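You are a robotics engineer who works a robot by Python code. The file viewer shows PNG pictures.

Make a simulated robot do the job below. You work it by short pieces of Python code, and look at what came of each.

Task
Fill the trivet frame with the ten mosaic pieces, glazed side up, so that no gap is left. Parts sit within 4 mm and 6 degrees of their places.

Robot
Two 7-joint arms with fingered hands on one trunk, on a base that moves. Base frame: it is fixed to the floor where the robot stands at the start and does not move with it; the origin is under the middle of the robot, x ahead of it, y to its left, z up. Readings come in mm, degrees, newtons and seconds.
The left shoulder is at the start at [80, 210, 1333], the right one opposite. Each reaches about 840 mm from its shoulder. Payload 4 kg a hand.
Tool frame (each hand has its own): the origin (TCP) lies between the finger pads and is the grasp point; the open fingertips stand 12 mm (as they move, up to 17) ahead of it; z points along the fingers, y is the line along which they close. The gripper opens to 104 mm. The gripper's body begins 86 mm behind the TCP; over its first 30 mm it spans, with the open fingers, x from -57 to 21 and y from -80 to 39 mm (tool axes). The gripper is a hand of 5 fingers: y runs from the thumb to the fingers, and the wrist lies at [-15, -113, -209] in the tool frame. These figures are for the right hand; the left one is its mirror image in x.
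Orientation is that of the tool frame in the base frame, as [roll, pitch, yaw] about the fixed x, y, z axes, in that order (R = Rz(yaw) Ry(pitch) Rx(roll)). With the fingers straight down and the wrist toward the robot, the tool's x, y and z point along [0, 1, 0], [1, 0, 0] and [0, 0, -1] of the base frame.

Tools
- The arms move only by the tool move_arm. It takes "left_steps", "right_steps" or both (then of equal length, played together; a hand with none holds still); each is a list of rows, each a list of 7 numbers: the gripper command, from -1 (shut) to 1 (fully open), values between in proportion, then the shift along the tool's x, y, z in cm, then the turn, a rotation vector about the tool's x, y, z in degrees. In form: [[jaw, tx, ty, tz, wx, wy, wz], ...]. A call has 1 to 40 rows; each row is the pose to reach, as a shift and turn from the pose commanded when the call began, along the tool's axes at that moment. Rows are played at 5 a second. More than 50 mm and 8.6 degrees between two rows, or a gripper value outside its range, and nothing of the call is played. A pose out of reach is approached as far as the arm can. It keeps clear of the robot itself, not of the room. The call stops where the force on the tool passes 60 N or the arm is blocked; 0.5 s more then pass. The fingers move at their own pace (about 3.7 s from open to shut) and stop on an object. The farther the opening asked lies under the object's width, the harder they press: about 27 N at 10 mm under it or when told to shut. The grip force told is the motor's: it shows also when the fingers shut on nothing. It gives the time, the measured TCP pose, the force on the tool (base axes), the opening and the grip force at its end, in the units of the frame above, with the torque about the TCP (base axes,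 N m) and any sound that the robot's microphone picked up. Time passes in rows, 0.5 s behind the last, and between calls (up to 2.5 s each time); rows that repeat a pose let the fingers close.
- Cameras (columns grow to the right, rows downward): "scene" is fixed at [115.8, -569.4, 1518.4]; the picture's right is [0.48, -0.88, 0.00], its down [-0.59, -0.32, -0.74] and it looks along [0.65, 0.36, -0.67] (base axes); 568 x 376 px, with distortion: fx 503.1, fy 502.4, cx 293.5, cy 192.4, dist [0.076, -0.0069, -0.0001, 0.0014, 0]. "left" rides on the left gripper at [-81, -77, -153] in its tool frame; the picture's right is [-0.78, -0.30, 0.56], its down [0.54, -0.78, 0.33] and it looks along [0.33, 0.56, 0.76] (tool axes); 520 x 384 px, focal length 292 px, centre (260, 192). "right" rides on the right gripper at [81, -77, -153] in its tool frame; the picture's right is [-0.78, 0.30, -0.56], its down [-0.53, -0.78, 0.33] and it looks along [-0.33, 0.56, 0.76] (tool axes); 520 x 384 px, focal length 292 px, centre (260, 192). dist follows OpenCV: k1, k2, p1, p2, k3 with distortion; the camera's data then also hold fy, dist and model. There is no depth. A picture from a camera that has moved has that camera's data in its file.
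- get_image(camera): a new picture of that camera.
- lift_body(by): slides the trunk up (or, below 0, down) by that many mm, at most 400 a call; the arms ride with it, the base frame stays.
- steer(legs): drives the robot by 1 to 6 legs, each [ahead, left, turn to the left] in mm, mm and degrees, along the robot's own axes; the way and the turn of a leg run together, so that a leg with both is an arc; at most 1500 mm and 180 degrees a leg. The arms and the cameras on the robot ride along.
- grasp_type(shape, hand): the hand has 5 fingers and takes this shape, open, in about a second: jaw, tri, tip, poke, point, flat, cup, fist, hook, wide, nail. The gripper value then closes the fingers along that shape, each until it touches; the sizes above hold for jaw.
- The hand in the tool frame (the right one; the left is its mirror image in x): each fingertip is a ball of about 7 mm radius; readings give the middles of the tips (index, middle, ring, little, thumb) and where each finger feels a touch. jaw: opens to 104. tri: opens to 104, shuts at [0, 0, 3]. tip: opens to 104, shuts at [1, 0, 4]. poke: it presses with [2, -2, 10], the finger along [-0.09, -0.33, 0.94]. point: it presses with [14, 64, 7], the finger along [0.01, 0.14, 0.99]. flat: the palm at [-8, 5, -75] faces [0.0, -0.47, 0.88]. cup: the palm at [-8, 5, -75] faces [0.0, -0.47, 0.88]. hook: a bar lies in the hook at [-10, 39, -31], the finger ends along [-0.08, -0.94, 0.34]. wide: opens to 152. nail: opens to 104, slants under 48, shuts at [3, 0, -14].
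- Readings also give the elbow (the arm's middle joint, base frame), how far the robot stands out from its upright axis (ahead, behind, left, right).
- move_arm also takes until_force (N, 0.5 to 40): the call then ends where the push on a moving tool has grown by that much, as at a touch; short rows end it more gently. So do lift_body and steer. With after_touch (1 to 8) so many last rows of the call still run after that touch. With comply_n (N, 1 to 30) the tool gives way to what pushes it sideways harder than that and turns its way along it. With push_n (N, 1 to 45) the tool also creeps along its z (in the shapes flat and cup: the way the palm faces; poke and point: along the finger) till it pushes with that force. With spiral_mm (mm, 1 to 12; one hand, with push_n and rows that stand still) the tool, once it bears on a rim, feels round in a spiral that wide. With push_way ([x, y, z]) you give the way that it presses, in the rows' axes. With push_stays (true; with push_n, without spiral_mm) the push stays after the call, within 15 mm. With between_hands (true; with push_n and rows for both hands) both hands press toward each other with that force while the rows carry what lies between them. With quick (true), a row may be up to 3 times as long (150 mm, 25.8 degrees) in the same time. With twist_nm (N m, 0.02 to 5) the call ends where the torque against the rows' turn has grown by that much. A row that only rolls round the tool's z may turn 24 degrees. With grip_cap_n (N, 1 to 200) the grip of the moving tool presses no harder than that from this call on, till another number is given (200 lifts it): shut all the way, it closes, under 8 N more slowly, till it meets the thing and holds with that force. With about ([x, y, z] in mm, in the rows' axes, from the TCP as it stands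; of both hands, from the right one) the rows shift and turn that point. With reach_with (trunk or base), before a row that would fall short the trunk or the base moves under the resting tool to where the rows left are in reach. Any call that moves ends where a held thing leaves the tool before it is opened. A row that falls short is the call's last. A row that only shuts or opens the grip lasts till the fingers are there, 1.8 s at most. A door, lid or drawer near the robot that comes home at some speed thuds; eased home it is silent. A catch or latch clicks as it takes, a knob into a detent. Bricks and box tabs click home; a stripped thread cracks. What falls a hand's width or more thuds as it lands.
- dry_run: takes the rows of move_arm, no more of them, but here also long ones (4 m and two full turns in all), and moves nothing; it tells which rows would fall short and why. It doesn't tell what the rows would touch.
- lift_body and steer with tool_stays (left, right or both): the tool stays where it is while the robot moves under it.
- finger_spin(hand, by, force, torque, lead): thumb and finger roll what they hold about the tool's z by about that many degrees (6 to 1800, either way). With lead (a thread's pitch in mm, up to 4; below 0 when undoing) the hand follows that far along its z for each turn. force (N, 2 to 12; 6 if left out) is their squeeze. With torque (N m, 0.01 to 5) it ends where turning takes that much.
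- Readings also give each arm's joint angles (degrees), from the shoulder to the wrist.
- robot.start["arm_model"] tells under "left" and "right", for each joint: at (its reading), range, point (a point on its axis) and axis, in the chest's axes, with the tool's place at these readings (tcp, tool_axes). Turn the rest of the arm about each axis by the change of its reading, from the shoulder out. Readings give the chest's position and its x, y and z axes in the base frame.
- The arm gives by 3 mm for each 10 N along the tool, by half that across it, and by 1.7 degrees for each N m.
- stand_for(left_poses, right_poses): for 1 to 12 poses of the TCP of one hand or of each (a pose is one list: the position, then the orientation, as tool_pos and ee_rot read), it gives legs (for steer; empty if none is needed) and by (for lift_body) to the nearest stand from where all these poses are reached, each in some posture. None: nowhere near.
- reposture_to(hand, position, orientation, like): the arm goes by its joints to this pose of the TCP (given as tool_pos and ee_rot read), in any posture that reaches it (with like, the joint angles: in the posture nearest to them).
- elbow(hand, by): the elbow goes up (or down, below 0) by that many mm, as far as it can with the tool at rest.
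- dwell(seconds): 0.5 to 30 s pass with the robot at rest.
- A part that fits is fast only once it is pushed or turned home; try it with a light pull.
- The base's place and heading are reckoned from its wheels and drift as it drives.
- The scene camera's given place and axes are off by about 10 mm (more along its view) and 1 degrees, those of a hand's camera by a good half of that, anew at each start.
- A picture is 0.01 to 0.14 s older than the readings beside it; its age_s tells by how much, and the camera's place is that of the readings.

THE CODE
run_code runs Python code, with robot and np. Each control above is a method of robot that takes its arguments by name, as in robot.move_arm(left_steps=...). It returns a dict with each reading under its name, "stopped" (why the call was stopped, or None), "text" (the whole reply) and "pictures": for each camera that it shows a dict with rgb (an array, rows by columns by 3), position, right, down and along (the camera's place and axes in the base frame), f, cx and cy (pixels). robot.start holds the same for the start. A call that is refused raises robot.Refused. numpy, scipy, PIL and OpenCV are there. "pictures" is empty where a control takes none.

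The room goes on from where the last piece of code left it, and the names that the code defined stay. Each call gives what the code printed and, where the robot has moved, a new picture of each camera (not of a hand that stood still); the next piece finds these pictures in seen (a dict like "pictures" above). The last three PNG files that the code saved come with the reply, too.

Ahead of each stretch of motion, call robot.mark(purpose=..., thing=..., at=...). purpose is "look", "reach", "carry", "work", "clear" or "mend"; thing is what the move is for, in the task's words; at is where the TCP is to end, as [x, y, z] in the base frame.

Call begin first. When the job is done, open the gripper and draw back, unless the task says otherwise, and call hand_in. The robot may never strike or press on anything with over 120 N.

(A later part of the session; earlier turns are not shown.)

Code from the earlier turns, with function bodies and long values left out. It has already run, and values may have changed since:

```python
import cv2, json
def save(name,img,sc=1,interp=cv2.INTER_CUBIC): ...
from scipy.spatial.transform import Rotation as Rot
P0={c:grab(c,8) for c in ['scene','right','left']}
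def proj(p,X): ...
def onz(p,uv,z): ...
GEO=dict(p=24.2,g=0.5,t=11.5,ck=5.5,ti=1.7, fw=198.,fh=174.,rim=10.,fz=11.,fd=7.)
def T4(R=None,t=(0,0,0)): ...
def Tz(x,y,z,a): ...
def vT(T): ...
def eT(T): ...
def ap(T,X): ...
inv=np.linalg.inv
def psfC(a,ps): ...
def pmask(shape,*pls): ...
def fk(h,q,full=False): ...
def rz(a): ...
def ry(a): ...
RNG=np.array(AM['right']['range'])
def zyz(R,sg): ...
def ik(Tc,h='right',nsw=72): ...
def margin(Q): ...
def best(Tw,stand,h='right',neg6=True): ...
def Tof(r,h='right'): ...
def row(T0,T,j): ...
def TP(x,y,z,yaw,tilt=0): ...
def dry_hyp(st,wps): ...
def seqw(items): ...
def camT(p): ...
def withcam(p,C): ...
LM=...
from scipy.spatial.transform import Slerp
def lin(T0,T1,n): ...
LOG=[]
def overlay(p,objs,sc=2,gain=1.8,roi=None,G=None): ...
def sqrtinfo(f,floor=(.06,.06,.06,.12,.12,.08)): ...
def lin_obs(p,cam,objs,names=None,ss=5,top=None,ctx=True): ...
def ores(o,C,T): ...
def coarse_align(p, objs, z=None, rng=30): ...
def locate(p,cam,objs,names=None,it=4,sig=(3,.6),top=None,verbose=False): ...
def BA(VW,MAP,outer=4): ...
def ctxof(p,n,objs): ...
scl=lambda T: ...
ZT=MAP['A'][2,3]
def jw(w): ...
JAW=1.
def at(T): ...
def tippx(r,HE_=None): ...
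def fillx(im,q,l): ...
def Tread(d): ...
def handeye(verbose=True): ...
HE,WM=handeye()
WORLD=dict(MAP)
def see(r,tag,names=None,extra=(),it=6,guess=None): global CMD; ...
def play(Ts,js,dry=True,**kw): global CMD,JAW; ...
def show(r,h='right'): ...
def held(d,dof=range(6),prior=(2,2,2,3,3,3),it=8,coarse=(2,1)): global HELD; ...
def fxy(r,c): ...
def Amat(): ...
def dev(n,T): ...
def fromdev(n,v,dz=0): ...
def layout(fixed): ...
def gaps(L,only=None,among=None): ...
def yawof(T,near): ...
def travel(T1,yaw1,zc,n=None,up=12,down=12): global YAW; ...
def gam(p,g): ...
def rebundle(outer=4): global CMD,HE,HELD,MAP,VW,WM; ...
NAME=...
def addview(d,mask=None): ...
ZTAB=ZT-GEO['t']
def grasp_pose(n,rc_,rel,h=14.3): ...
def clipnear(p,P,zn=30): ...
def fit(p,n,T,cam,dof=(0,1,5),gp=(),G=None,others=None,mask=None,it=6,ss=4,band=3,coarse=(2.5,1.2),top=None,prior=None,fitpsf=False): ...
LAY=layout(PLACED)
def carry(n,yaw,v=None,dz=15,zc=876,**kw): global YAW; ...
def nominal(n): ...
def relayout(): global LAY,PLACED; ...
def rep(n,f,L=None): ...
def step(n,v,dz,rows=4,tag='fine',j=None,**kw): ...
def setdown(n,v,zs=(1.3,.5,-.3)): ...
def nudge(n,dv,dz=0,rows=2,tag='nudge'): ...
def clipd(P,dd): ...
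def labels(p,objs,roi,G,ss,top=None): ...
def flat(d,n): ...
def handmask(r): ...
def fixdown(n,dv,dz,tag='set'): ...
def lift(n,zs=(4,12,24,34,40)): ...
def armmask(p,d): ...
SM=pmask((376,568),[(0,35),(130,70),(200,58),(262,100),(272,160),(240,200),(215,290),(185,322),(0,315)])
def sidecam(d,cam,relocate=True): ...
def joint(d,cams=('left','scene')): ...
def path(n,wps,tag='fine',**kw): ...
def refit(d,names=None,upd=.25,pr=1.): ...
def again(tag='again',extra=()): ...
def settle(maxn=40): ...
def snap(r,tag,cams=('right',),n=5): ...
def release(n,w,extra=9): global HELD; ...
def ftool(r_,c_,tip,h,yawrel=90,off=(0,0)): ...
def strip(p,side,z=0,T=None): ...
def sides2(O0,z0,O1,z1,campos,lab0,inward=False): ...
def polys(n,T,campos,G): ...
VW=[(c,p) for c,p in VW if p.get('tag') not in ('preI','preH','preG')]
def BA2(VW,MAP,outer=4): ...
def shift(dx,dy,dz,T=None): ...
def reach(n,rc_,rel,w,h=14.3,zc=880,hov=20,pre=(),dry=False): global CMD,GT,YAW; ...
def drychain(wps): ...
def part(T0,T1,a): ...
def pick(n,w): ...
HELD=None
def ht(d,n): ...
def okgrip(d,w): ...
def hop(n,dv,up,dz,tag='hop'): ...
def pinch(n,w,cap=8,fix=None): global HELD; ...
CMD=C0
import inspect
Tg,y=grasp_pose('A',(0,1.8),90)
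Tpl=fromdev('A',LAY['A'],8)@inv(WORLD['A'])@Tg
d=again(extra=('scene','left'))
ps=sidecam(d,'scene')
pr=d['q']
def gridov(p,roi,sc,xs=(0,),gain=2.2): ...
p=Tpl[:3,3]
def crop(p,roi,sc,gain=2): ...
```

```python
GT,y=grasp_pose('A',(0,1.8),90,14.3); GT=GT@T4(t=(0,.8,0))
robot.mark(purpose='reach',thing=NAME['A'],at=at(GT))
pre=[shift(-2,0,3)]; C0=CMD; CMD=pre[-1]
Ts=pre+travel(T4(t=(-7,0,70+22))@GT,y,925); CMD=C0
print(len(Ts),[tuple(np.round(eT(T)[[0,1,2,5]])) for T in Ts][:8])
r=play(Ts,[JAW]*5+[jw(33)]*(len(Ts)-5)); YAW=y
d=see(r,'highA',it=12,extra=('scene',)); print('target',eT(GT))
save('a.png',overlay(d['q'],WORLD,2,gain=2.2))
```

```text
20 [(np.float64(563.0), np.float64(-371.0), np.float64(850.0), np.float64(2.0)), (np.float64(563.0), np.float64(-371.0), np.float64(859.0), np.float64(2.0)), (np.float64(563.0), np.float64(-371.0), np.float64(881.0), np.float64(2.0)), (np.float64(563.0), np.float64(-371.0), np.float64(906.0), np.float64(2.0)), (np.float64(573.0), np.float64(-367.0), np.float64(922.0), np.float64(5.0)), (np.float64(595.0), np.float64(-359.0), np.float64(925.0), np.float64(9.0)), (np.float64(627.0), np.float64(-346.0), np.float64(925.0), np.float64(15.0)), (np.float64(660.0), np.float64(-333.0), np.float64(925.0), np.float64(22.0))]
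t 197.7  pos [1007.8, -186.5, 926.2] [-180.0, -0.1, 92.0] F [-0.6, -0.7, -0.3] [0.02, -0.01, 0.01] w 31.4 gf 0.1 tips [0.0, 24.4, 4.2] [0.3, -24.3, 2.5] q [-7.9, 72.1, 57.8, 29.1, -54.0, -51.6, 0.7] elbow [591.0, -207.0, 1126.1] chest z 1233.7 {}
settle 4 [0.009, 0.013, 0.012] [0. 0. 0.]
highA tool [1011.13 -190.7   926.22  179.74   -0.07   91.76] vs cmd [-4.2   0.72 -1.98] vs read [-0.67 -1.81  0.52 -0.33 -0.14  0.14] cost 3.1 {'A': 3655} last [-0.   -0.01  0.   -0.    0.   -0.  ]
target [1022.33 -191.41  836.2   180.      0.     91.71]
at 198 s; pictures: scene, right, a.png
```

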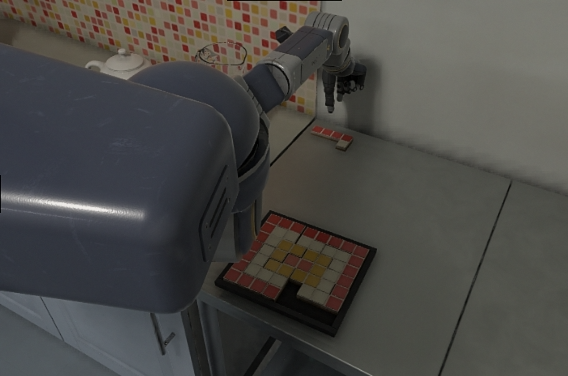

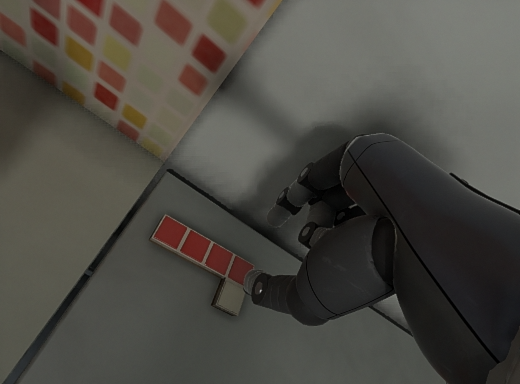

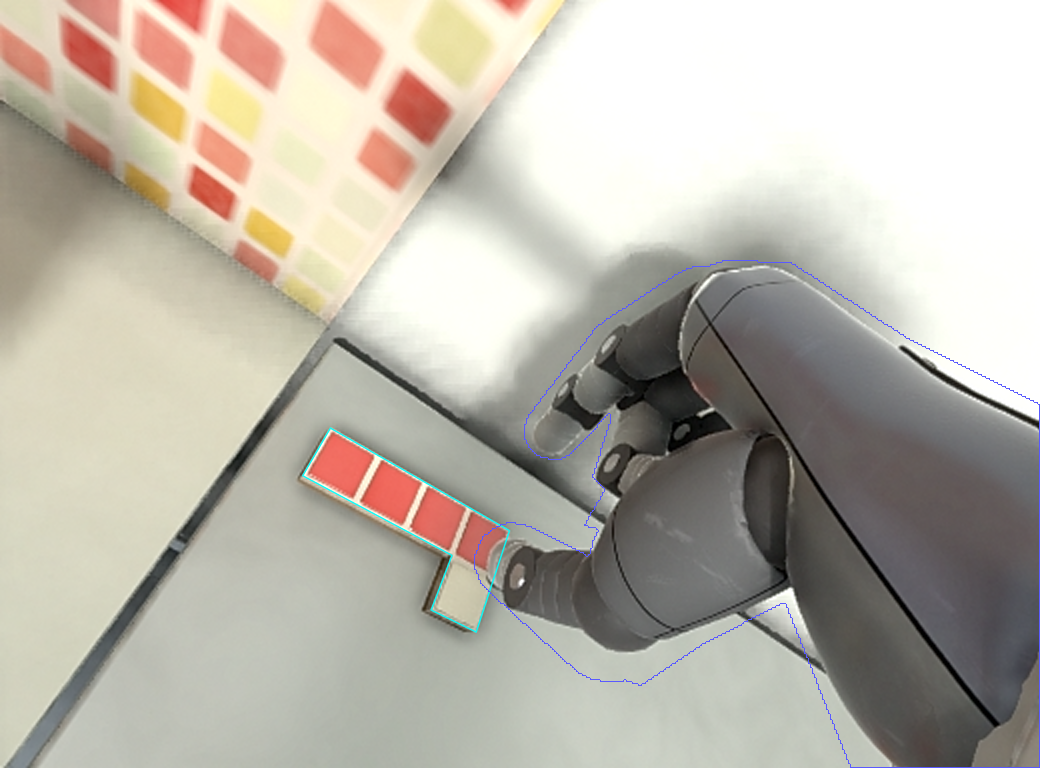

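```python
for u in [(167.5,171),(210,200),(300,261),(411,335),(0,51),(163,160),(170,169)]:
    print(u,onz(d['q'],u,ZTAB))
ps=sidecam(d,'scene')
save('a.png',crop(d['scene'],(210,190,400,350),5,2.2))
```

```text
(167.5, 171) [[1075.12 -115.66  821.9 ]]
(210, 200) [[1074.42 -165.62  821.9 ]]
(300, 261) [[1073.1 -291.5  821.9]]
(411, 335) [[1072.51 -500.73  821.9 ]]
(0, 51) [[1081.7    43.02  821.9 ]]
(163, 160) [[1082.52 -106.45  821.9 ]]
(170, 169) [[1078.52 -116.52  821.9 ]]
at 198 s; pictures: a.png
```

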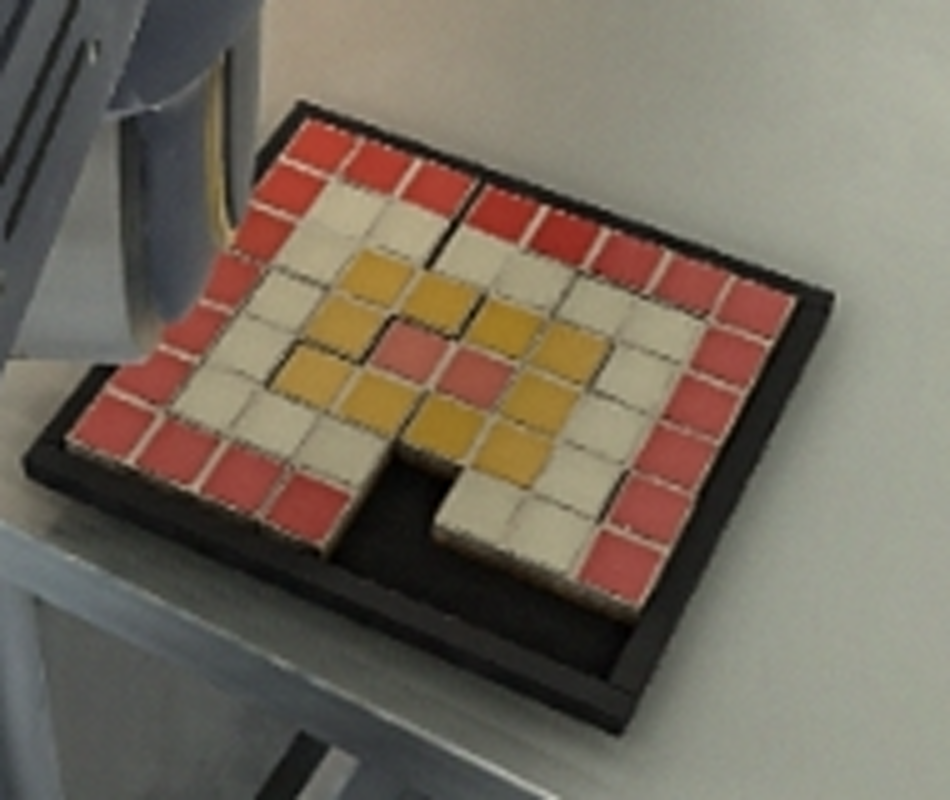

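```python
robot.mark(purpose='reach',thing=NAME['A'],at=at(GT))
r=robot.lift_body(by=-70); show(r); CMD=T4(t=(0,0,-70))@CMD
r=play(lin(CMD,T4(t=(0.5,0,14))@GT,3),jw(36))
d=see(r,'preA',it=12,extra=('scene','left')); print('target',eT(GT))
save('a.png',overlay(d['q'],WORLD,2,gain=2.2))
```

```text
t 199.1  pos [1009.2, -187.1, 856.4] [-180.0, -0.1, 92.0] F [-0.2, 0.6, -0.2] [0.0, 0.03, 0.02] w 31.4 gf 0.0 tips [0.0, 24.4, 4.2] [0.3, -24.3, 2.5] q [-8.1, 72.6, 59.6, 29.0, -55.4, -51.3, 0.3] elbow [590.2, -201.1, 1064.7] chest z 1163.8 {}
t 200.1  pos [1021.1, -187.9, 848.9] [-180.0, -0.1, 92.0] F [0.6, -0.5, -0.4] [-0.01, -0.01, 0.01] w 34.3 gf 0.0 tips [-0.6, 25.0, 4.8] [-0.1, -26.3, 2.7] q [-4.1, 74.2, 58.0, 21.1, -57.2, -48.8, 4.2] elbow [606.5, -220.8, 1071.7] chest z 1163.9 {}
settle 4 [0.013, 0.016, 0.023] [0. 0. 0.]
preA tool [1023.07 -192.69  851.63  180.     -0.22   91.86] vs cmd [ 0.24 -1.27  1.43] vs read [-0.44 -2.34 -0.4  -0.1   0.08  0.12] cost 1.1 {'A': 4689} last [ 0.01 -0.03  0.01 -0.01 -0.   -0.01]
target [1022.33 -191.41  836.2   180.      0.     91.71]
at 200 s; pictures: scene, right, left, a.png
```

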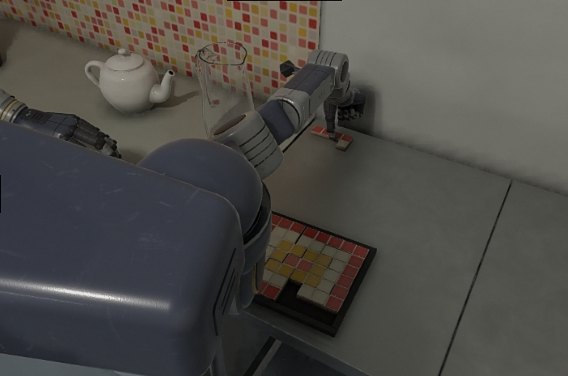

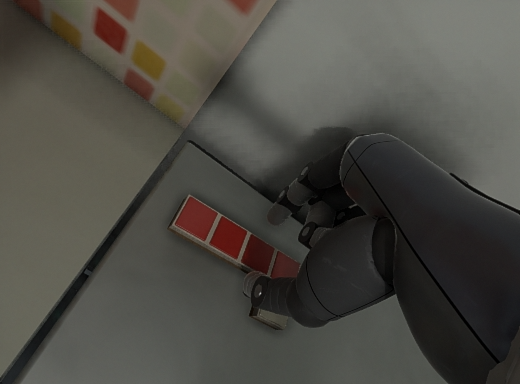

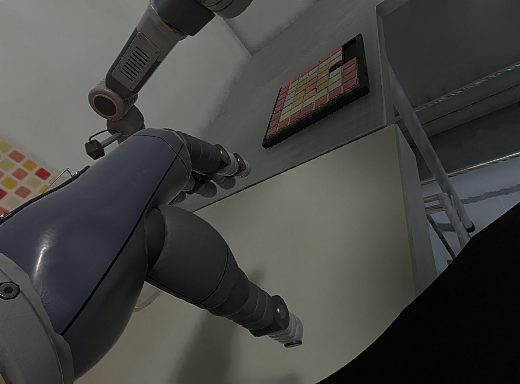

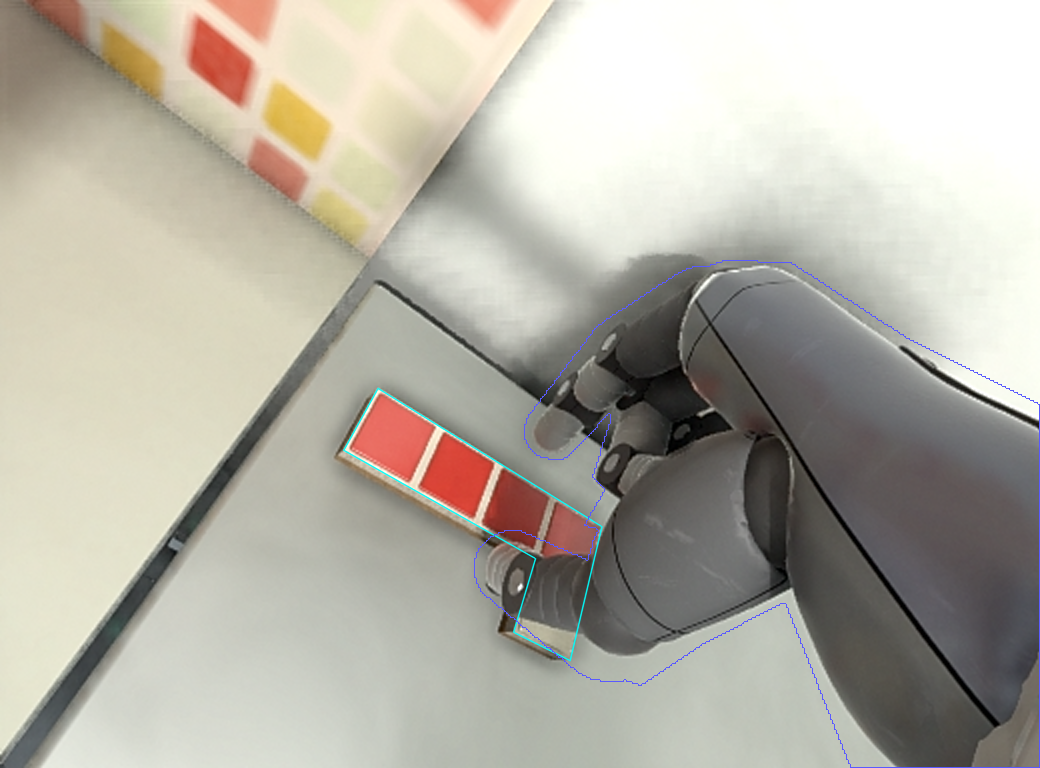

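```python
GT[2,3]=ZT+3.1
d=pick('A',24.3); print('height',CMD[2,3]-ZT)
```

```text
settle 4 [0.012, 0.024, 0.02] [0. 0. 0.]
again137 tool [1023.05 -192.7   851.62  179.94   -0.24   91.85] vs cmd [-0.02 -0.01 -0.01] vs read [-0.45 -2.36 -0.39 -0.15  0.1   0.14] cost 0.0 {'A': 4688} last [-0.   -0.02  0.01 -0.01 -0.   -0.  ]
t 201.3  pos [1021.6, -186.2, 833.4] [-179.6, 0.2, 91.7] F [-0.5, 0.4, 0.3] [0.02, 0.0, -0.03] w 34.3 gf 0.0 tips [-0.6, 25.0, 4.8] [-0.1, -26.3, 2.7] q [-2.6, 73.7, 56.7, 17.0, -58.4, -46.9, 7.6] elbow [607.3, -225.7, 1068.6] chest z 1163.9 {}
settle 4 [0.021, 0.01, 0.012] [0. 0. 0.]
lowA tool [1022.8  -190.41  835.23 -179.61   -0.11   91.56] vs cmd [ 0.46  1.01 -0.63] vs read [-1.05 -2.41 -0.63 -0.13  0.12  0.03] cost 2.6 {'A': 4793} last [ 0.04 -0.04 -0.02 -0.01 -0.01 -0.01]
err [-0.99 -0.5  -0.63 -0.39 -0.11 -0.16]
height 2.4651012778832637
at 201 s; pictures: scene, right, a.png
```

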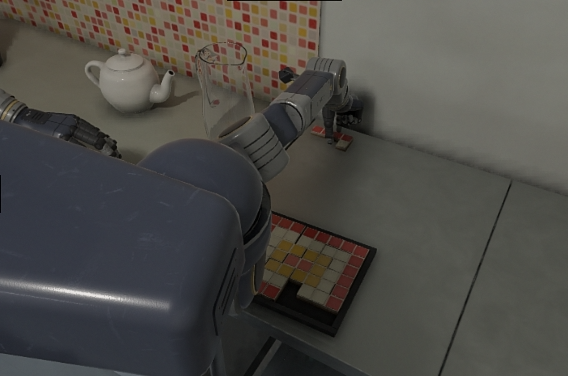

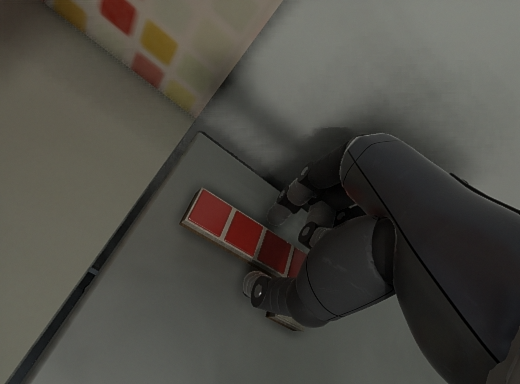

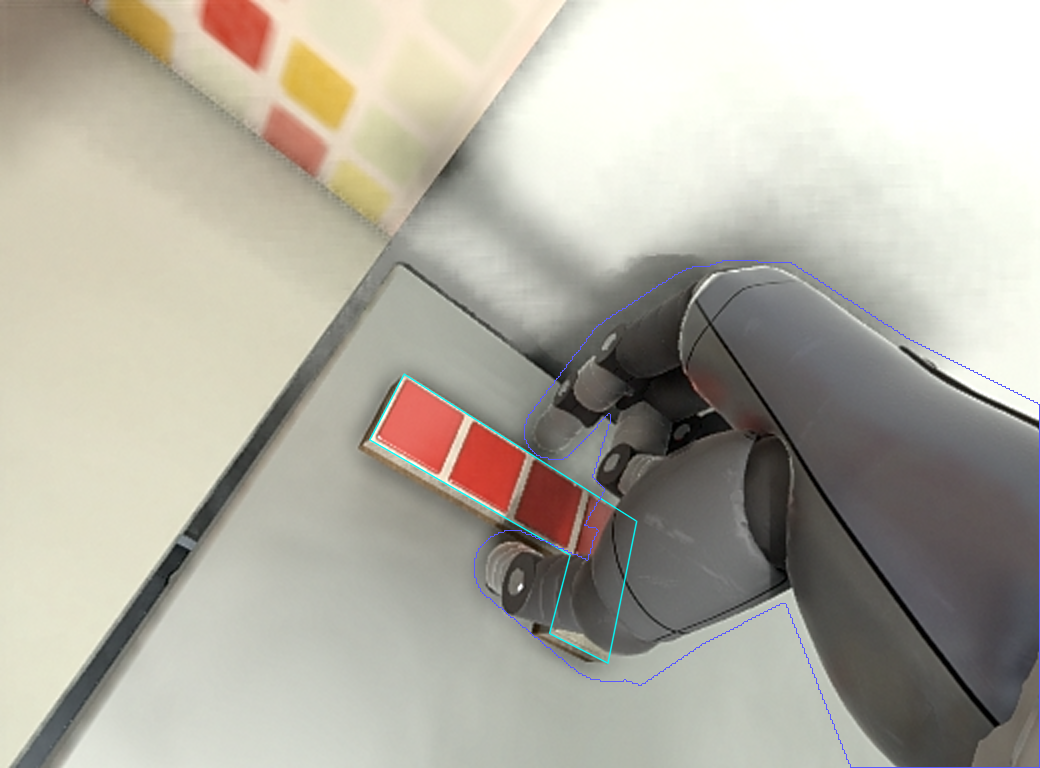

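```python
T=T4(t=(-0.4,-1.0,1.0))@CMD
r=play([T],JAW); d=see(r,'lowA2',it=10,guess=CMD); print('height',CMD[2,3]-ZT, vT(inv(CMD)@GT))
d=again(); print('height',CMD[2,3]-ZT)
```

```text
t 201.9  pos [1019.4, -187.3, 833.8] [-179.6, 0.2, 91.7] F [-0.3, 0.0, 0.6] [-0.01, -0.01, -0.01] w 34.3 gf 0.1 tips [-0.6, 25.0, 4.8] [-0.1, -26.3, 2.7] q [-2.9, 73.5, 56.9, 17.9, -58.1, -47.2, 6.9] elbow [603.5, -224.7, 1067.3] chest z 1163.9 {}
settle 4 [0.02, 0.012, 0.009] [0. 0. 0.]
lowA2 tool [1022.12 -191.41  836.   -179.42   -0.08   91.55] vs cmd [-0.28 -0.   -0.23] vs read [-0.79 -1.07 -0.79  0.09  0.14  0.12] cost 0.4 {'A': 4861} last [ 0.01 -0.   -0.    0.   -0.   -0.  ]
height 3.2345444150238336 [-0.01  0.22  0.13 -0.58 -0.08 -0.16]
settle 4 [0.01, 0.011, 0.012] [0. 0. 0.]
again140 tool [1022.11 -191.4   836.02 -179.36   -0.08   91.55] vs cmd [-0.01  0.01  0.02] vs read [-0.78 -1.08 -0.8   0.15  0.14  0.12] cost 0.1 {'A': 4861} last [ 0.    0.03 -0.01  0.01  0.    0.01]
height 3.250822121306328
at 202 s; pictures: scene
```

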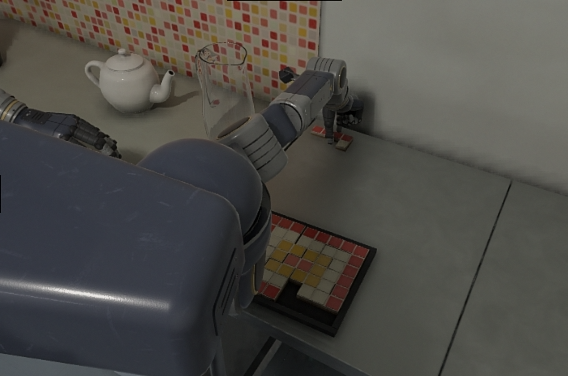

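```python
d=pinch('A',24.3,cap=8)
print(okgrip(d,24.3))
save('a.png',overlay(d['q'],{'Ah':d['f']['T']},4,gain=2.5,roi=(160,160,380,350)))
if okgrip(d,24.3):
    robot.mark(purpose='carry',thing=NAME['A'],at=at(fromdev('A',LAY['A'])@inv(HELD[1])))
    Ts=[T4(t=(x,0,z))@CMD for x,z in ((0,4),(0,12),(-2,24),(-8,34),(-18,40))]
    r=play(Ts,JAW); Ck=CMD.copy()
    try:
        d=see(r,'liftA',it=8,guess=CMD); held(d)
    except Exception as e: print('see',e)
    CMD=Ck
```

```text
t 203.2  pos [1019.5, -187.3, 833.8] [-179.6, 0.2, 91.7] F [-0.3, 0.6, -0.1] [-0.02, 0.0, 0.01] w 17.9 gf 8.4 tips [0.8, 15.1, 3.6] [0.3, -19.4, 3.6] q [-2.9, 73.5, 56.9, 17.9, -58.1, -47.2, 7.0] elbow [603.5, -224.7, 1067.3] chest z 1163.9 {'left_mean force': [-0.09, 0.05, -0.26], 'right_mean force': [-0.21, -0.09, 0.15], 'right_touch': [[1.0, 10.5, 3.2], None, None, None, [0.7, -13.5, 2.7]]}
settle 4 [0.019, 0.013, 0.01] [0. 0. 0.]
gripA tool [1022.11 -191.4   836.02 -179.36   -0.08   91.55] vs cmd [0. 0. 0.] vs read [-0.84 -1.18 -0.81  0.16  0.13  0.11] cost 0.0 {} last [0. 0. 0. 0. 0. 0.]
held A world [1015.04 -191.33  832.84   -0.05    0.13    2.77] in tool [-7.03  0.26 -3.26 -0.15 -0.51  1.21] sd [0.05 0.04 0.1  0.09 0.12 0.06] rms 5.8 last 0.008
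moved [-1.5   0.25  0.07 -0.05  0.13  1.05]
True
t 204.8  pos [1001.3, -189.5, 875.0] [-179.7, 0.2, 91.7] F [-0.3, -0.5, -0.1] [0.02, -0.01, 0.02] w 17.8 gf 8.0 tips [0.8, 15.1, 3.6] [0.3, -19.4, 3.6] q [-10.4, 72.8, 58.7, 34.7, -53.7, -55.5, -1.8] elbow [587.6, -192.7, 1061.7] chest z 1163.9 {'right_touch': [[1.3, 11.4, 3.3], None, None, None, [-0.1, -14.1, 3.5]]}
settle 4 [0.013, 0.009, 0.011] [0. 0. 0.]
liftA tool [1004.11 -191.4   876.02 -179.36   -0.08   91.55] vs cmd [0. 0. 0.] vs read [ 2.05 -0.99  0.36  0.14  0.11  0.01] cost 0.0 {} last [0. 0. 0. 0. 0. 0.]
held A world [ 997.02 -191.3   872.71    1.18   -0.01    3.01] in tool [-7.04  0.29 -3.39  1.08 -0.65  1.45] sd [0.06 0.04 0.1  0.1  0.13 0.06] rms 5.9 last 0.023
at 205 s; pictures: scene, right, a.png
```

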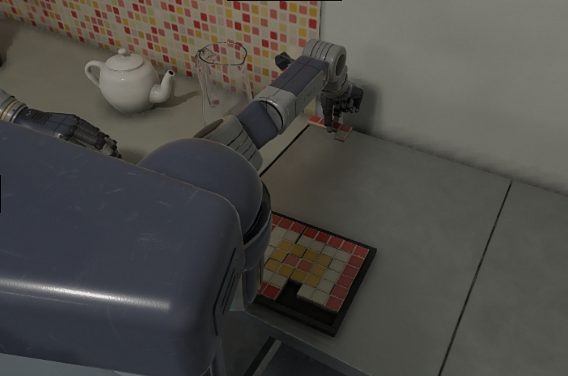

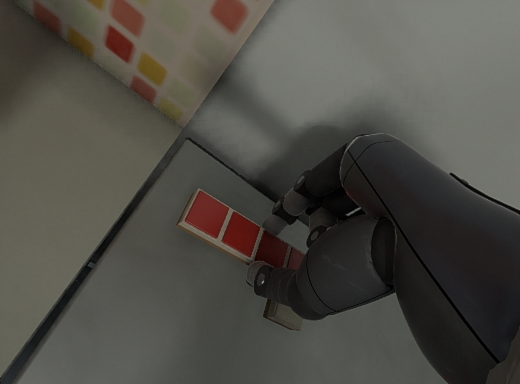

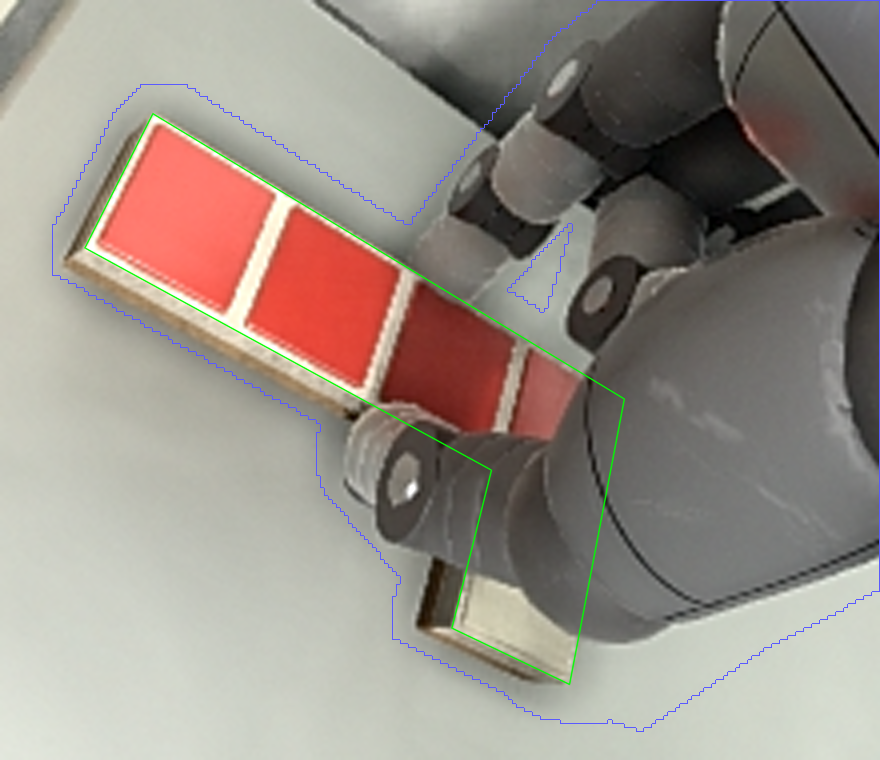

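```python
dl=[l for l in LOG if l['tag']=='preA'][-1]
pL=withcam(dl['left'],T4(t=(0,0,-70))@camT(VW[4][1])); pL['mask']=armmask(pL,dl)|LM
for i in range(3): pL=locate(pL,'left',WORLD,it=8,sig=(2,.3))
print('left',eT(camT(pL))-eT(camT(VW[4][1])),pL['cost'])
CL=camT(pL)
def sidecam(d,cam,relocate=True):
    p=withcam(d[cam],camT(VW[0][1]) if cam=='scene' else CL); p['mask']=armmask(p,d)|(SM if cam=='scene' else LM); p['mask0']=p['mask']
    if HELD:
        lab=labels(p,{HELD[0]:d['C']@inv(HE)@HELD[1]},(0,0,*p['rgb'].shape[1::-1]),GEO,1); p['mask']=p['mask']|(cv2.dilate((lab>0).astype(np.uint8),np.ones((5,5),np.uint8))>0)
    if cam=='left' and relocate: p=locate(p,cam,WORLD,it=6,sig=(.5,.1))
    return p
Ts=travel(fromdev('A',LAY['A'],18)@inv(HELD[1]),-88,878); print(len(Ts),[np.round(eT(T)[[0,1,2,5]]).tolist() for T in Ts[::3]])
d=carry('A',-88,dz=18,zc=878)
```

```text
left [  0.14   0.39 -71.62   0.09   0.02   0.06] 31.089117268637615
27 [[998.0, -194.0, 876.0, 89.0], [946.0, -212.0, 876.0, 68.0], [887.0, -233.0, 877.0, 44.0], [828.0, -254.0, 878.0, 21.0], [770.0, -275.0, 878.0, -3.0], [711.0, -296.0, 878.0, -26.0], [653.0, -317.0, 878.0, -50.0], [594.0, -337.0, 878.0, -73.0], [555.0, -351.0, 871.0, -89.0]]
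Traceback (most recent call last):
  File "code133", line 13, in <module>
    d=carry('A',-88,dz=18,zc=878)
  File "code38", line 5, in carry
    r=play(travel(fromdev(n,v,dz)@inv(HELD[1]),yaw,zc),JAW,**kw); YAW=yaw
  File "code28", line 8, in play
    if 'every row' not in t: raise RuntimeError(t)
                             ^^^^^^^^^^^^^^^^^^^^^
RuntimeError: right hand would fall short: row 25 (row 25: the arm would meet the robot's body; short by 5.0 mm and 219.0 degrees; another posture of the arm reaches the last pose; with reach_with the robot looks for a place from which the rows are in reach)
right fingertips at the last pose, as now bent (base frame): [[538.0, -349.0, 856.0], [555.0, -341.0, 918.0], [555.0, -324.0, 927.0], [557.0, -312.0, 932.0], [572.0, -348.0, 858.0]]
at 205 s; pictures: scene
```

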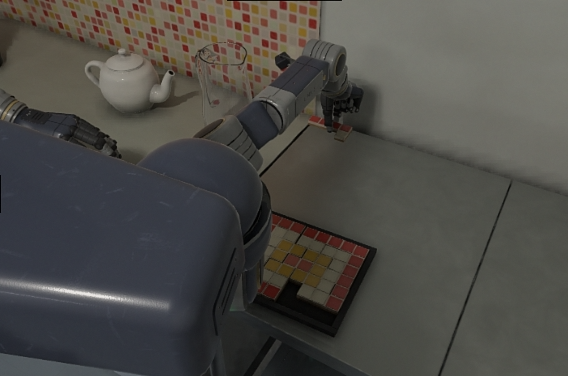

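```python
Tend=fromdev('A',LAY['A'],9)@inv(HELD[1]); print(eT(Tend))
for st in [(205.8,-172.8,1164,18.9),(205.8,-172.8,1234,18.9)]:
    C=Tz(*st); Q,el,Wp=ik(inv(C)@WM@Tend,nsw=36); m=margin(Q)
    for i in np.where((m>-1)&(Q[:,5]<0))[0]: print(m[i].round(),Q[i].round(),ap(C,el[i]).round())
    print()
def dr(Ts): return robot.dry_run(right_steps=[row(CMD,T,JAW) for T in Ts])['text'].split('\n')[0]
print(robot.dry_run(right_steps=[row(CMD,T,JAW) for T in Ts[:24]]))
```

```text
[ 554.92 -351.27  854.22 -179.38    1.1   -89.11]
7.0 [ -38.   73.  100.  106.  -99. -108.  125.] [ 485.  -92. 1080.]
15.0 [ -37.   81.  106.  106. -105. -100.  126.] [ 499.  -90. 1122.]
22.0 [ -34.   88.  111.  106. -111.  -93.  129.] [ 512.  -94. 1163.]
28.0 [ -31.   96.  118.  106. -117.  -86.  132.] [ 525. -107. 1203.]
22.0 [ -27.  102.  124.  106. -124.  -79.  136.] [ 538. -126. 1240.]
15.0 [ -22.  109.  132.  106. -131.  -72.  141.] [ 550. -152. 1273.]
7.0 [ -16.  114.  140.  106. -139.  -67.  147.] [ 560. -184. 1302.]
2.0 [  45.  117. -145.  106.  147.  -63. -152.] [ 574. -471. 1316.]
10.0 [  52.  112. -137.  106.  138.  -67. -145.] [ 567. -506. 1291.]
18.0 [  58.  106. -129.  106.  130.  -73. -139.] [ 558. -536. 1261.]
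24.0 [  62.  100. -122.  106.  123.  -80. -135.] [ 548. -560. 1226.]
29.0 [  66.   93. -115.  106.  116.  -86. -131.] [ 536. -578. 1187.]
21.0 [  69.   85. -109.  106.  110.  -94. -128.] [ 523. -588. 1147.]
14.0 [  72.   78. -103.  106.  104. -101. -125.] [ 510. -591. 1105.]
6.0 [  73.   70.  -98.  106.   99. -109. -124.] [ 496. -586. 1064.]

-0.0 [-107.  -65.   73.   99.   90. -102. -130.] [ 491. -578. 1111.]
2.0 [-105.  -57.   79.   99.   83. -109. -130.] [ 472. -568. 1075.]
4.0 [ -41.   58.  102.   99.  -82. -111.  131.] [ 458. -115. 1077.]
12.0 [ -39.   65.  107.   99.  -89. -103.  130.] [ 477. -103. 1113.]
19.0 [-36.  72. 113.  99. -95. -96. 130.] [ 497.  -99. 1149.]
27.0 [ -33.   79.  118.   99. -102.  -88.  132.] [ 517. -102. 1186.]
23.0 [ -29.   85.  124.   99. -108.  -81.  133.] [ 537. -113. 1222.]
16.0 [ -24.   92.  131.   99. -115.  -74.  136.] [ 555. -130. 1255.]
9.0 [ -19.   97.  138.   99. -123.  -67.  140.] [ 573. -154. 1285.]
2.0 [ -13.  102.  145.   99. -132.  -61.  145.] [ 588. -183. 1311.]
2.0 [  47.  102. -145.   99.  134.  -60. -146.] [ 597. -493. 1310.]
10.0 [  53.   97. -137.   99.  125.  -66. -141.] [ 584. -523. 1284.]
17.0 [  58.   91. -130.   99.  117.  -72. -137.] [ 568. -548. 1254.]
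23.0 [  63.   85. -124.   99.  110.  -79. -133.] [ 551. -566. 1220.]
28.0 [  67.   79. -118.   99.  103.  -87. -131.] [ 532. -577. 1184.]
21.0 [  70.   72. -112.   99.   96.  -94. -130.] [ 512. -581. 1147.]
13.0 [  73.   65. -107.   99.   90. -102. -130.] [ 491. -578. 1111.]
6.0 [  75.   57. -101.   99.   83. -109. -130.] [ 472. -568. 1075.]

{'stopped': None, 'text': 'every row is in reach\nright fingertips at the last pose, as now bent (base frame): [[544.0, -347.0, 869.0], [561.0, -338.0, 931.0], [561.0, -322.0, 939.0], [562.0, -309.0, 944.0], [578.0, -344.0, 870.0]]', 'every row is in reach': '', 'right fingertips at the last pose, as now bent (base frame)': [[544.0, -347.0, 869.0], [561.0, -338.0, 931.0], [561.0, -322.0, 939.0], [562.0, -309.0, 944.0], [578.0, -344.0, 870.0]], 'pictures': {}}
at 205 s; pictures: scene
```

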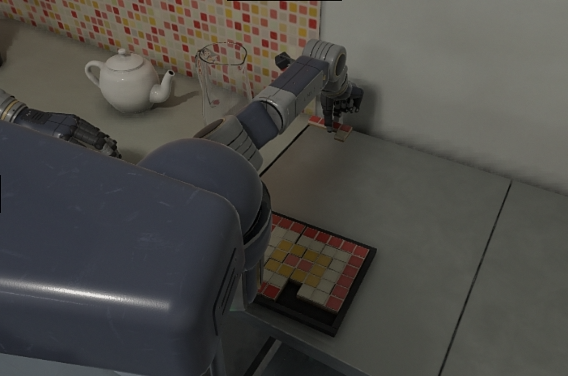

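```python
def travel2(T1,yaw1,zc,m=28,lead=.85):
    T0=CMD; y0=yawof(T0,YAW); y1=yawof(T1,yaw1); p0,p1=T0[:3,3],T1[:3,3]
    sl=Slerp([0,1],Rot.from_matrix([rz(-y0)@T0[:3,:3],rz(-y1)@T1[:3,:3]]))
    def prof(m):
        v=np.minimum(np.minimum(np.arange(1,m+1),np.arange(m,0,-1))/3,1); return np.cumsum(v)/v.sum()
    s=prof(m); k=int(round(m*lead)); a=np.r_[prof(k),np.ones(m-k)]; s=np.r_[s,1]; a=np.r_[a,1]; N=len(s); i=np.arange(1,N+1); sm=lambda a:(lambda a:a*a*(3-2*a))(np.clip(a,0,1))
    z=p0[2]+(zc-p0[2])*sm(i/(m/2))+(p1[2]-zc)*sm(1-(N-i)/5)
    return [T4(rz(y0+(y1-y0)*b)@sl(min(b,1)).as_matrix(),[*(p0+(p1-p0)*c)[:2],zz]) for b,c,zz in zip(a,s,z)]
Th=fromdev('A',LAY['A'],18)@inv(HELD[1])
for m,lead in ((25,1),(26,1),(27,.93),(28,.9),(30,.84),(33,.76)):
    print(m,lead,dr(travel2(Th,-88,878,m,lead)+[Tend]))
```

```text
25 1 right hand would fall short: row 25 (row 25: the arm would meet the robot's body; short by 5.0 mm and 215.0 degrees; another posture of the arm reaches the last pose; with reach_with the robot looks for a place from which the rows are in reach)
26 1 right hand would fall short: row 26 (row 26: the arm would meet the robot's body; short by 5.0 mm and 215.0 degrees; another posture of the arm reaches the last pose; with reach_with the robot looks for a place from which the rows are in reach)
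27 0.93 right hand would fall short: row 25 (row 25: the arm would meet the robot's body; short by 11.0 mm and 199.0 degrees; another posture of the arm reaches the last pose; with reach_with the robot looks for a place from which the rows are in reach)
28 0.9 right hand would fall short: row 25, 26, 27 (row 25: joint 1, 2 at its end (1 is at the shoulder); short by 1.0 mm and 20.0 degrees; another posture of the arm reaches the last pose; with reach_with the robot looks for a place from which the rows are in reach)
30 0.84 every row is in reach
33 0.76 right hand would fall short: row 25, 26, 27, 28, 29, 30, 31, 32, 33, 34, 35 (row 25: joint 6, 7 at its end (1 is at the shoulder); short by 4.0 mm and 65.0 degrees; another posture of the arm reaches the last pose; with reach_with the robot looks for a place from which the rows are in reach)
at 205 s; pictures: scene
```

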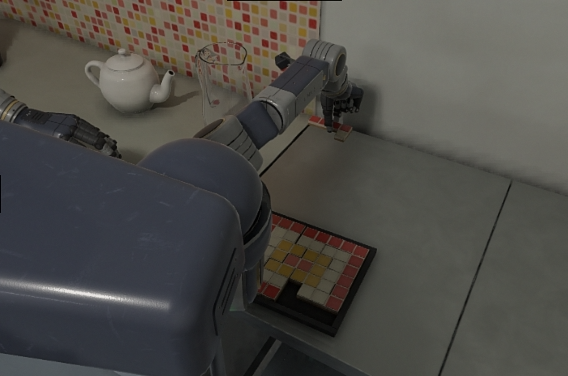

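```python
def rowsof(Ts,js):
    rows=[list(row(CMD,T,j)) for T,j in zip(Ts,js)]; pv=np.zeros(3)
    for rw in rows:
        w=np.array(rw[4:]); a=np.linalg.norm(w)
        if a>90 and w@pv<0: w=w/a*(a-360)
        rw[4:]=[float(x) for x in w]; pv=w
    return rows
def play(Ts,js,dry=True,**kw):
    global CMD,JAW
    js=[js]*len(Ts) if np.isscalar(js) else js
    rows=rowsof(Ts,js)
    if dry:
        t=robot.dry_run(right_steps=rows)['text']
        if 'every row' not in t: raise RuntimeError(t)
    r=robot.move_arm(right_steps=rows,**kw); CMD=Ts[-1].copy(); JAW=float(js[-1]); show(r)
    return r
def dr(Ts): return robot.dry_run(right_steps=rowsof(Ts,[JAW]*len(Ts)))['text'].split('\n')[0]
res=[dr(travel2(Th,-88,878,m,lead)+[Tend]) for m,lead in ((25,1),(26,1),(28,.9))]; print(res)
if all('every' in t for t in res):
    r=play(travel2(Th,-88,878,26,1),JAW); YAW=-88
    d=see(r,'overA',it=12,extra=('left','scene')); f=held(d,coarse=(1.2,)); rep('A',f)
    save('a.png',overlay(d['q'],{**WORLD,'Ah':f['T']},gain=2.5))
```

```text
['every row is in reach', 'every row is in reach', 'every row is in reach']
t 211.1  pos [552.5, -348.7, 861.0] [-179.5, 1.0, -89.0] F [-0.3, -0.3, -1.3] [0.01, 0.01, 0.01] w 17.9 gf 8.3 tips [-0.2, 15.2, 4.3] [-1.1, -19.3, 3.3] q [-36.4, 83.7, 105.5, 106.5, -107.9, -99.7, 126.2] elbow [502.1, -87.6, 1133.7] chest z 1161.7 {'right_touch': [[-0.5, 9.8, 5.0], None, None, None, [-1.4, -14.3, 3.5]]}
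settle 4 [0.013, 0.014, 0.013] [0. 0. 0.]
overA tool [ 557.61 -351.79  861.69 -179.18    0.98  -89.07] vs cmd [ 2.69 -0.52 -1.52] vs read [-0.58 -0.87 -0.33  0.36  0.08  0.07] cost 13.9 {'frame': 5922, 'G2': 3688, 'F2': 8570, 'B2': 1099, 'C2': 1914, 'E2': 2142, 'D2': 9133} last [ 0.05 -0.04 -0.02 -0.01 -0.01  0.  ]
held A world [ 565.12 -351.16  858.66   -0.02   -0.97 -176.52] in tool [-7.47 -0.46 -3.15  0.92 -1.83  2.54] sd [0.03 0.03 0.06 0.06 0.08 0.04] rms 3.1 last 0.006
dev [3.35 0.29 1.16] bottom [3.17 0.29 1.16] target [0.23 0.19 0.02] height 16.76 (corners 16.23..17.06) {'A-xrim': 3.27, 'A+xD': -2.57, 'A-yrim': 0.89, 'A+yC': 0.36, 'A-yD': 2.24}
at 211 s; pictures: scene, right, a.png
```

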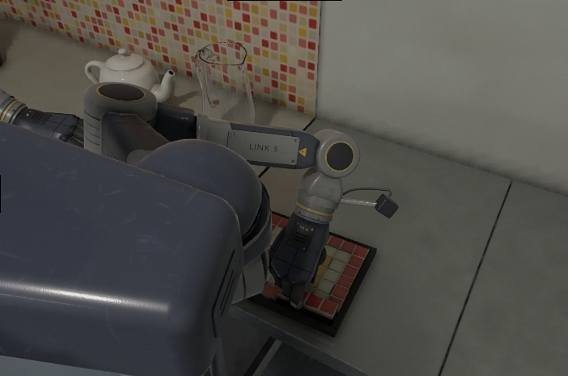

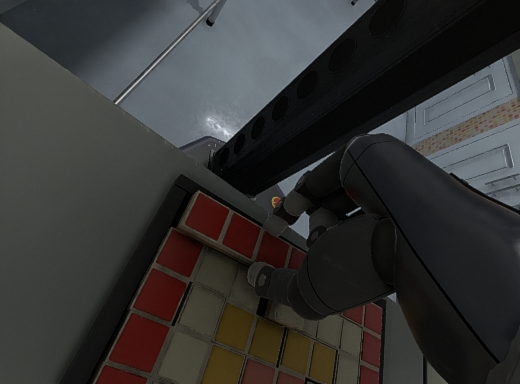

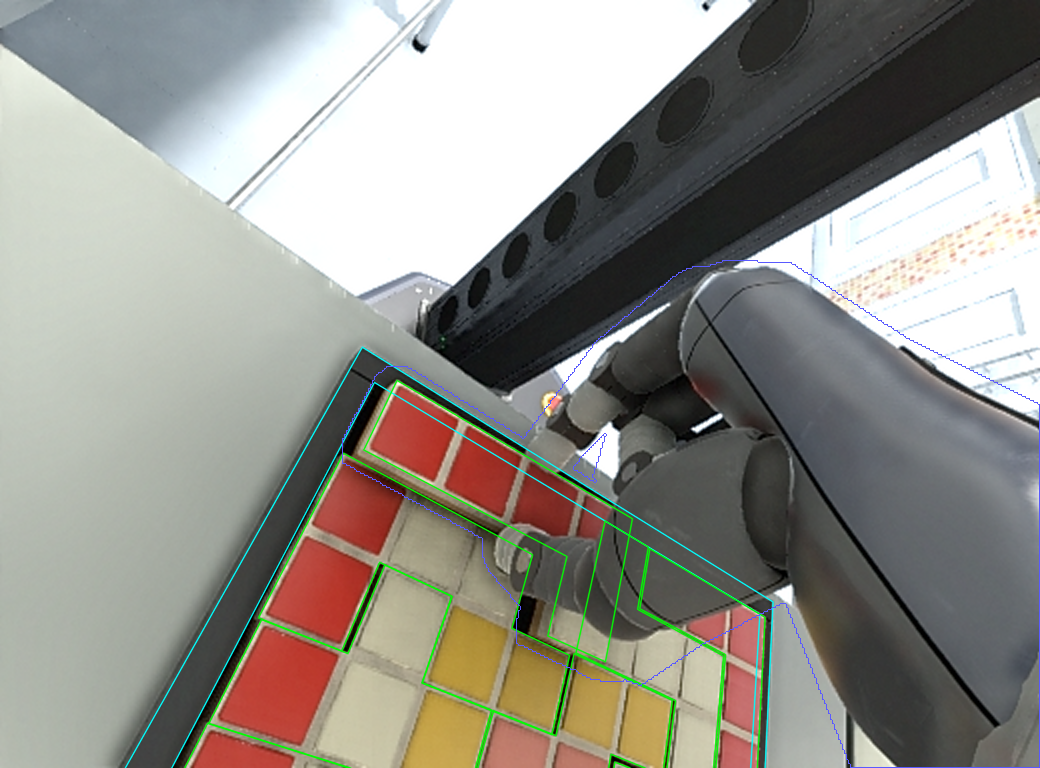

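```python
d=again(extra=('left','scene')); Tj=joint(d); refit(d,upd=None)
save('b.png',crop(d['left'],(260,0,400,130),7,2.2))
d=path('A',[(LAY['A'],15,2),(LAY['A'],12.6,2)]); Tj=joint(d)
save('a.png',overlay(d['q'],{**WORLD,'Ah':d['f']['T']},4,gain=2.5,roi=(130,160,370,360)))
save('c.png',crop(d['left'],(260,0,400,130),7,2.2))
```

```text
settle 5 [0.019, 0.031, 0.018, 0.051] [0. 0. 0.]
again144 tool [ 557.59 -351.8   861.66 -179.12    0.98  -89.07] vs cmd [-0.02 -0.01 -0.03] vs read [-0.56 -0.85 -0.3   0.42  0.07  0.07] cost 13.1 {'frame': 5982, 'G2': 3694, 'F2': 8565, 'B2': 1102, 'C2': 1915, 'E2': 2143, 'D2': 9043} last [ 0.02 -0.05  0.02 -0.01 -0.01 -0.01]
held A world [ 565.1  -351.17  858.64   -0.02   -0.9  -176.52] in tool [-7.47 -0.46 -3.15  0.93 -1.83  2.53] sd [0.03 0.03 0.06 0.06 0.08 0.04] rms 3.2 last 0.007
dev [3.34 0.27 1.15] bottom [3.17 0.27 1.15] target [0.23 0.19 0.02] height 16.74 (corners 16.24..17.02) {'A-xrim': 3.27, 'A+xD': -2.56, 'A-yrim': 0.88, 'A+yC': 0.38, 'A-yD': 2.23}
joint 3 6.8 dev [3.22 0.36 1.05] bottom [3.01 0.4  1.05] target [0.23 0.19 0.02] height 16.59 (corners 16.05..17.07) {'A-xrim': 3.19, 'A+xD': -2.31, 'A-yrim': 1.04, 'A+yC': 0.31, 'A-yD': 2.34}
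  G2 [-0.33 -0.09  0.06] change [0.09 0.1  0.05] sd [0.02 0.02 0.04] 3685
  F2 [-0.12  0.06  0.12] change [ 0.06 -0.05 -0.23] sd [0.01 0.01 0.02] 8552
  B2 [-0.98 -0.    0.12] change [ 0.04  0.01 -0.  ] sd [0.03 0.05 0.08] 1095
  C2 [ 0.09  0.66 -0.07] change [-0.05  0.17 -0.02] sd [0.02 0.03 0.06] 1914
  E2 [0.3  0.55 0.43] change [ 0.03 -0.06  0.23] sd [0.03 0.02 0.06] 2139
  D2 [ 0.68 -0.93  0.26] change [-0.17 -0.    0.15] sd [0.01 0.01 0.02] 8992
t 212.3  pos [549.4, -348.1, 856.6] [-178.4, 0.9, -89.9] F [-0.5, 0.7, -0.3] [0.01, 0.01, 0.01] w 17.8 gf 8.1 tips [-0.2, 15.2, 4.3] [-0.5, -19.3, 3.1] q [-37.0, 83.4, 106.1, 107.9, -106.2, -99.0, 126.5] elbow [499.1, -87.4, 1132.9] chest z 1161.8 {'right_touch': [[0.2, 9.6, 4.7], None, None, None, [-0.9, -14.5, 3.6]]}
settle 4 [0.013, 0.031, 0.014] [0. 0. 0.]
fineA145 tool [ 554.15 -351.58  859.13 -178.09    0.53  -90.23] vs cmd [-0.28  0.28  1.72] vs read [ 0.28 -1.07 -1.25  0.4   0.45  0.16] cost 32.4 {'frame': 5854, 'G2': 3456, 'F2': 8249, 'B2': 411, 'C2': 2023, 'E2': 2235, 'D2': 9864} last [-0.09  0.22  0.13  0.03  0.03 -0.  ]
held A world [ 561.77 -351.51  856.27    0.79   -0.11 -178.51] in tool [-7.53 -0.08 -3.11  1.26 -2.03  1.72] sd [0.03 0.03 0.07 0.06 0.08 0.04] rms 3.0 last 0.008
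dev [-0.    0.07 -0.84] bottom [-0.03 -0.07 -0.84] target [0.23 0.19 0.02] height 14.37 (corners 13.73..15.18) {'A-xrim': 0.09, 'A+xD': 0.96, 'A-yrim': 0.78, 'A+yC': 1.16, 'A-yD': 1.2}
joint 3 21.7 dev [-0.34  0.4  -1.13] bottom [-0.42  0.34 -1.13] target [0.23 0.19 0.02] height 13.74 (corners 13.27..14.18) {'A-xrim': -0.6, 'A+xD': 1.14, 'A-yrim': 1.15, 'A+yC': 0.66, 'A-yD': 1.45}
at 212 s; pictures: scene, right, b.png, a.png, c.png
```

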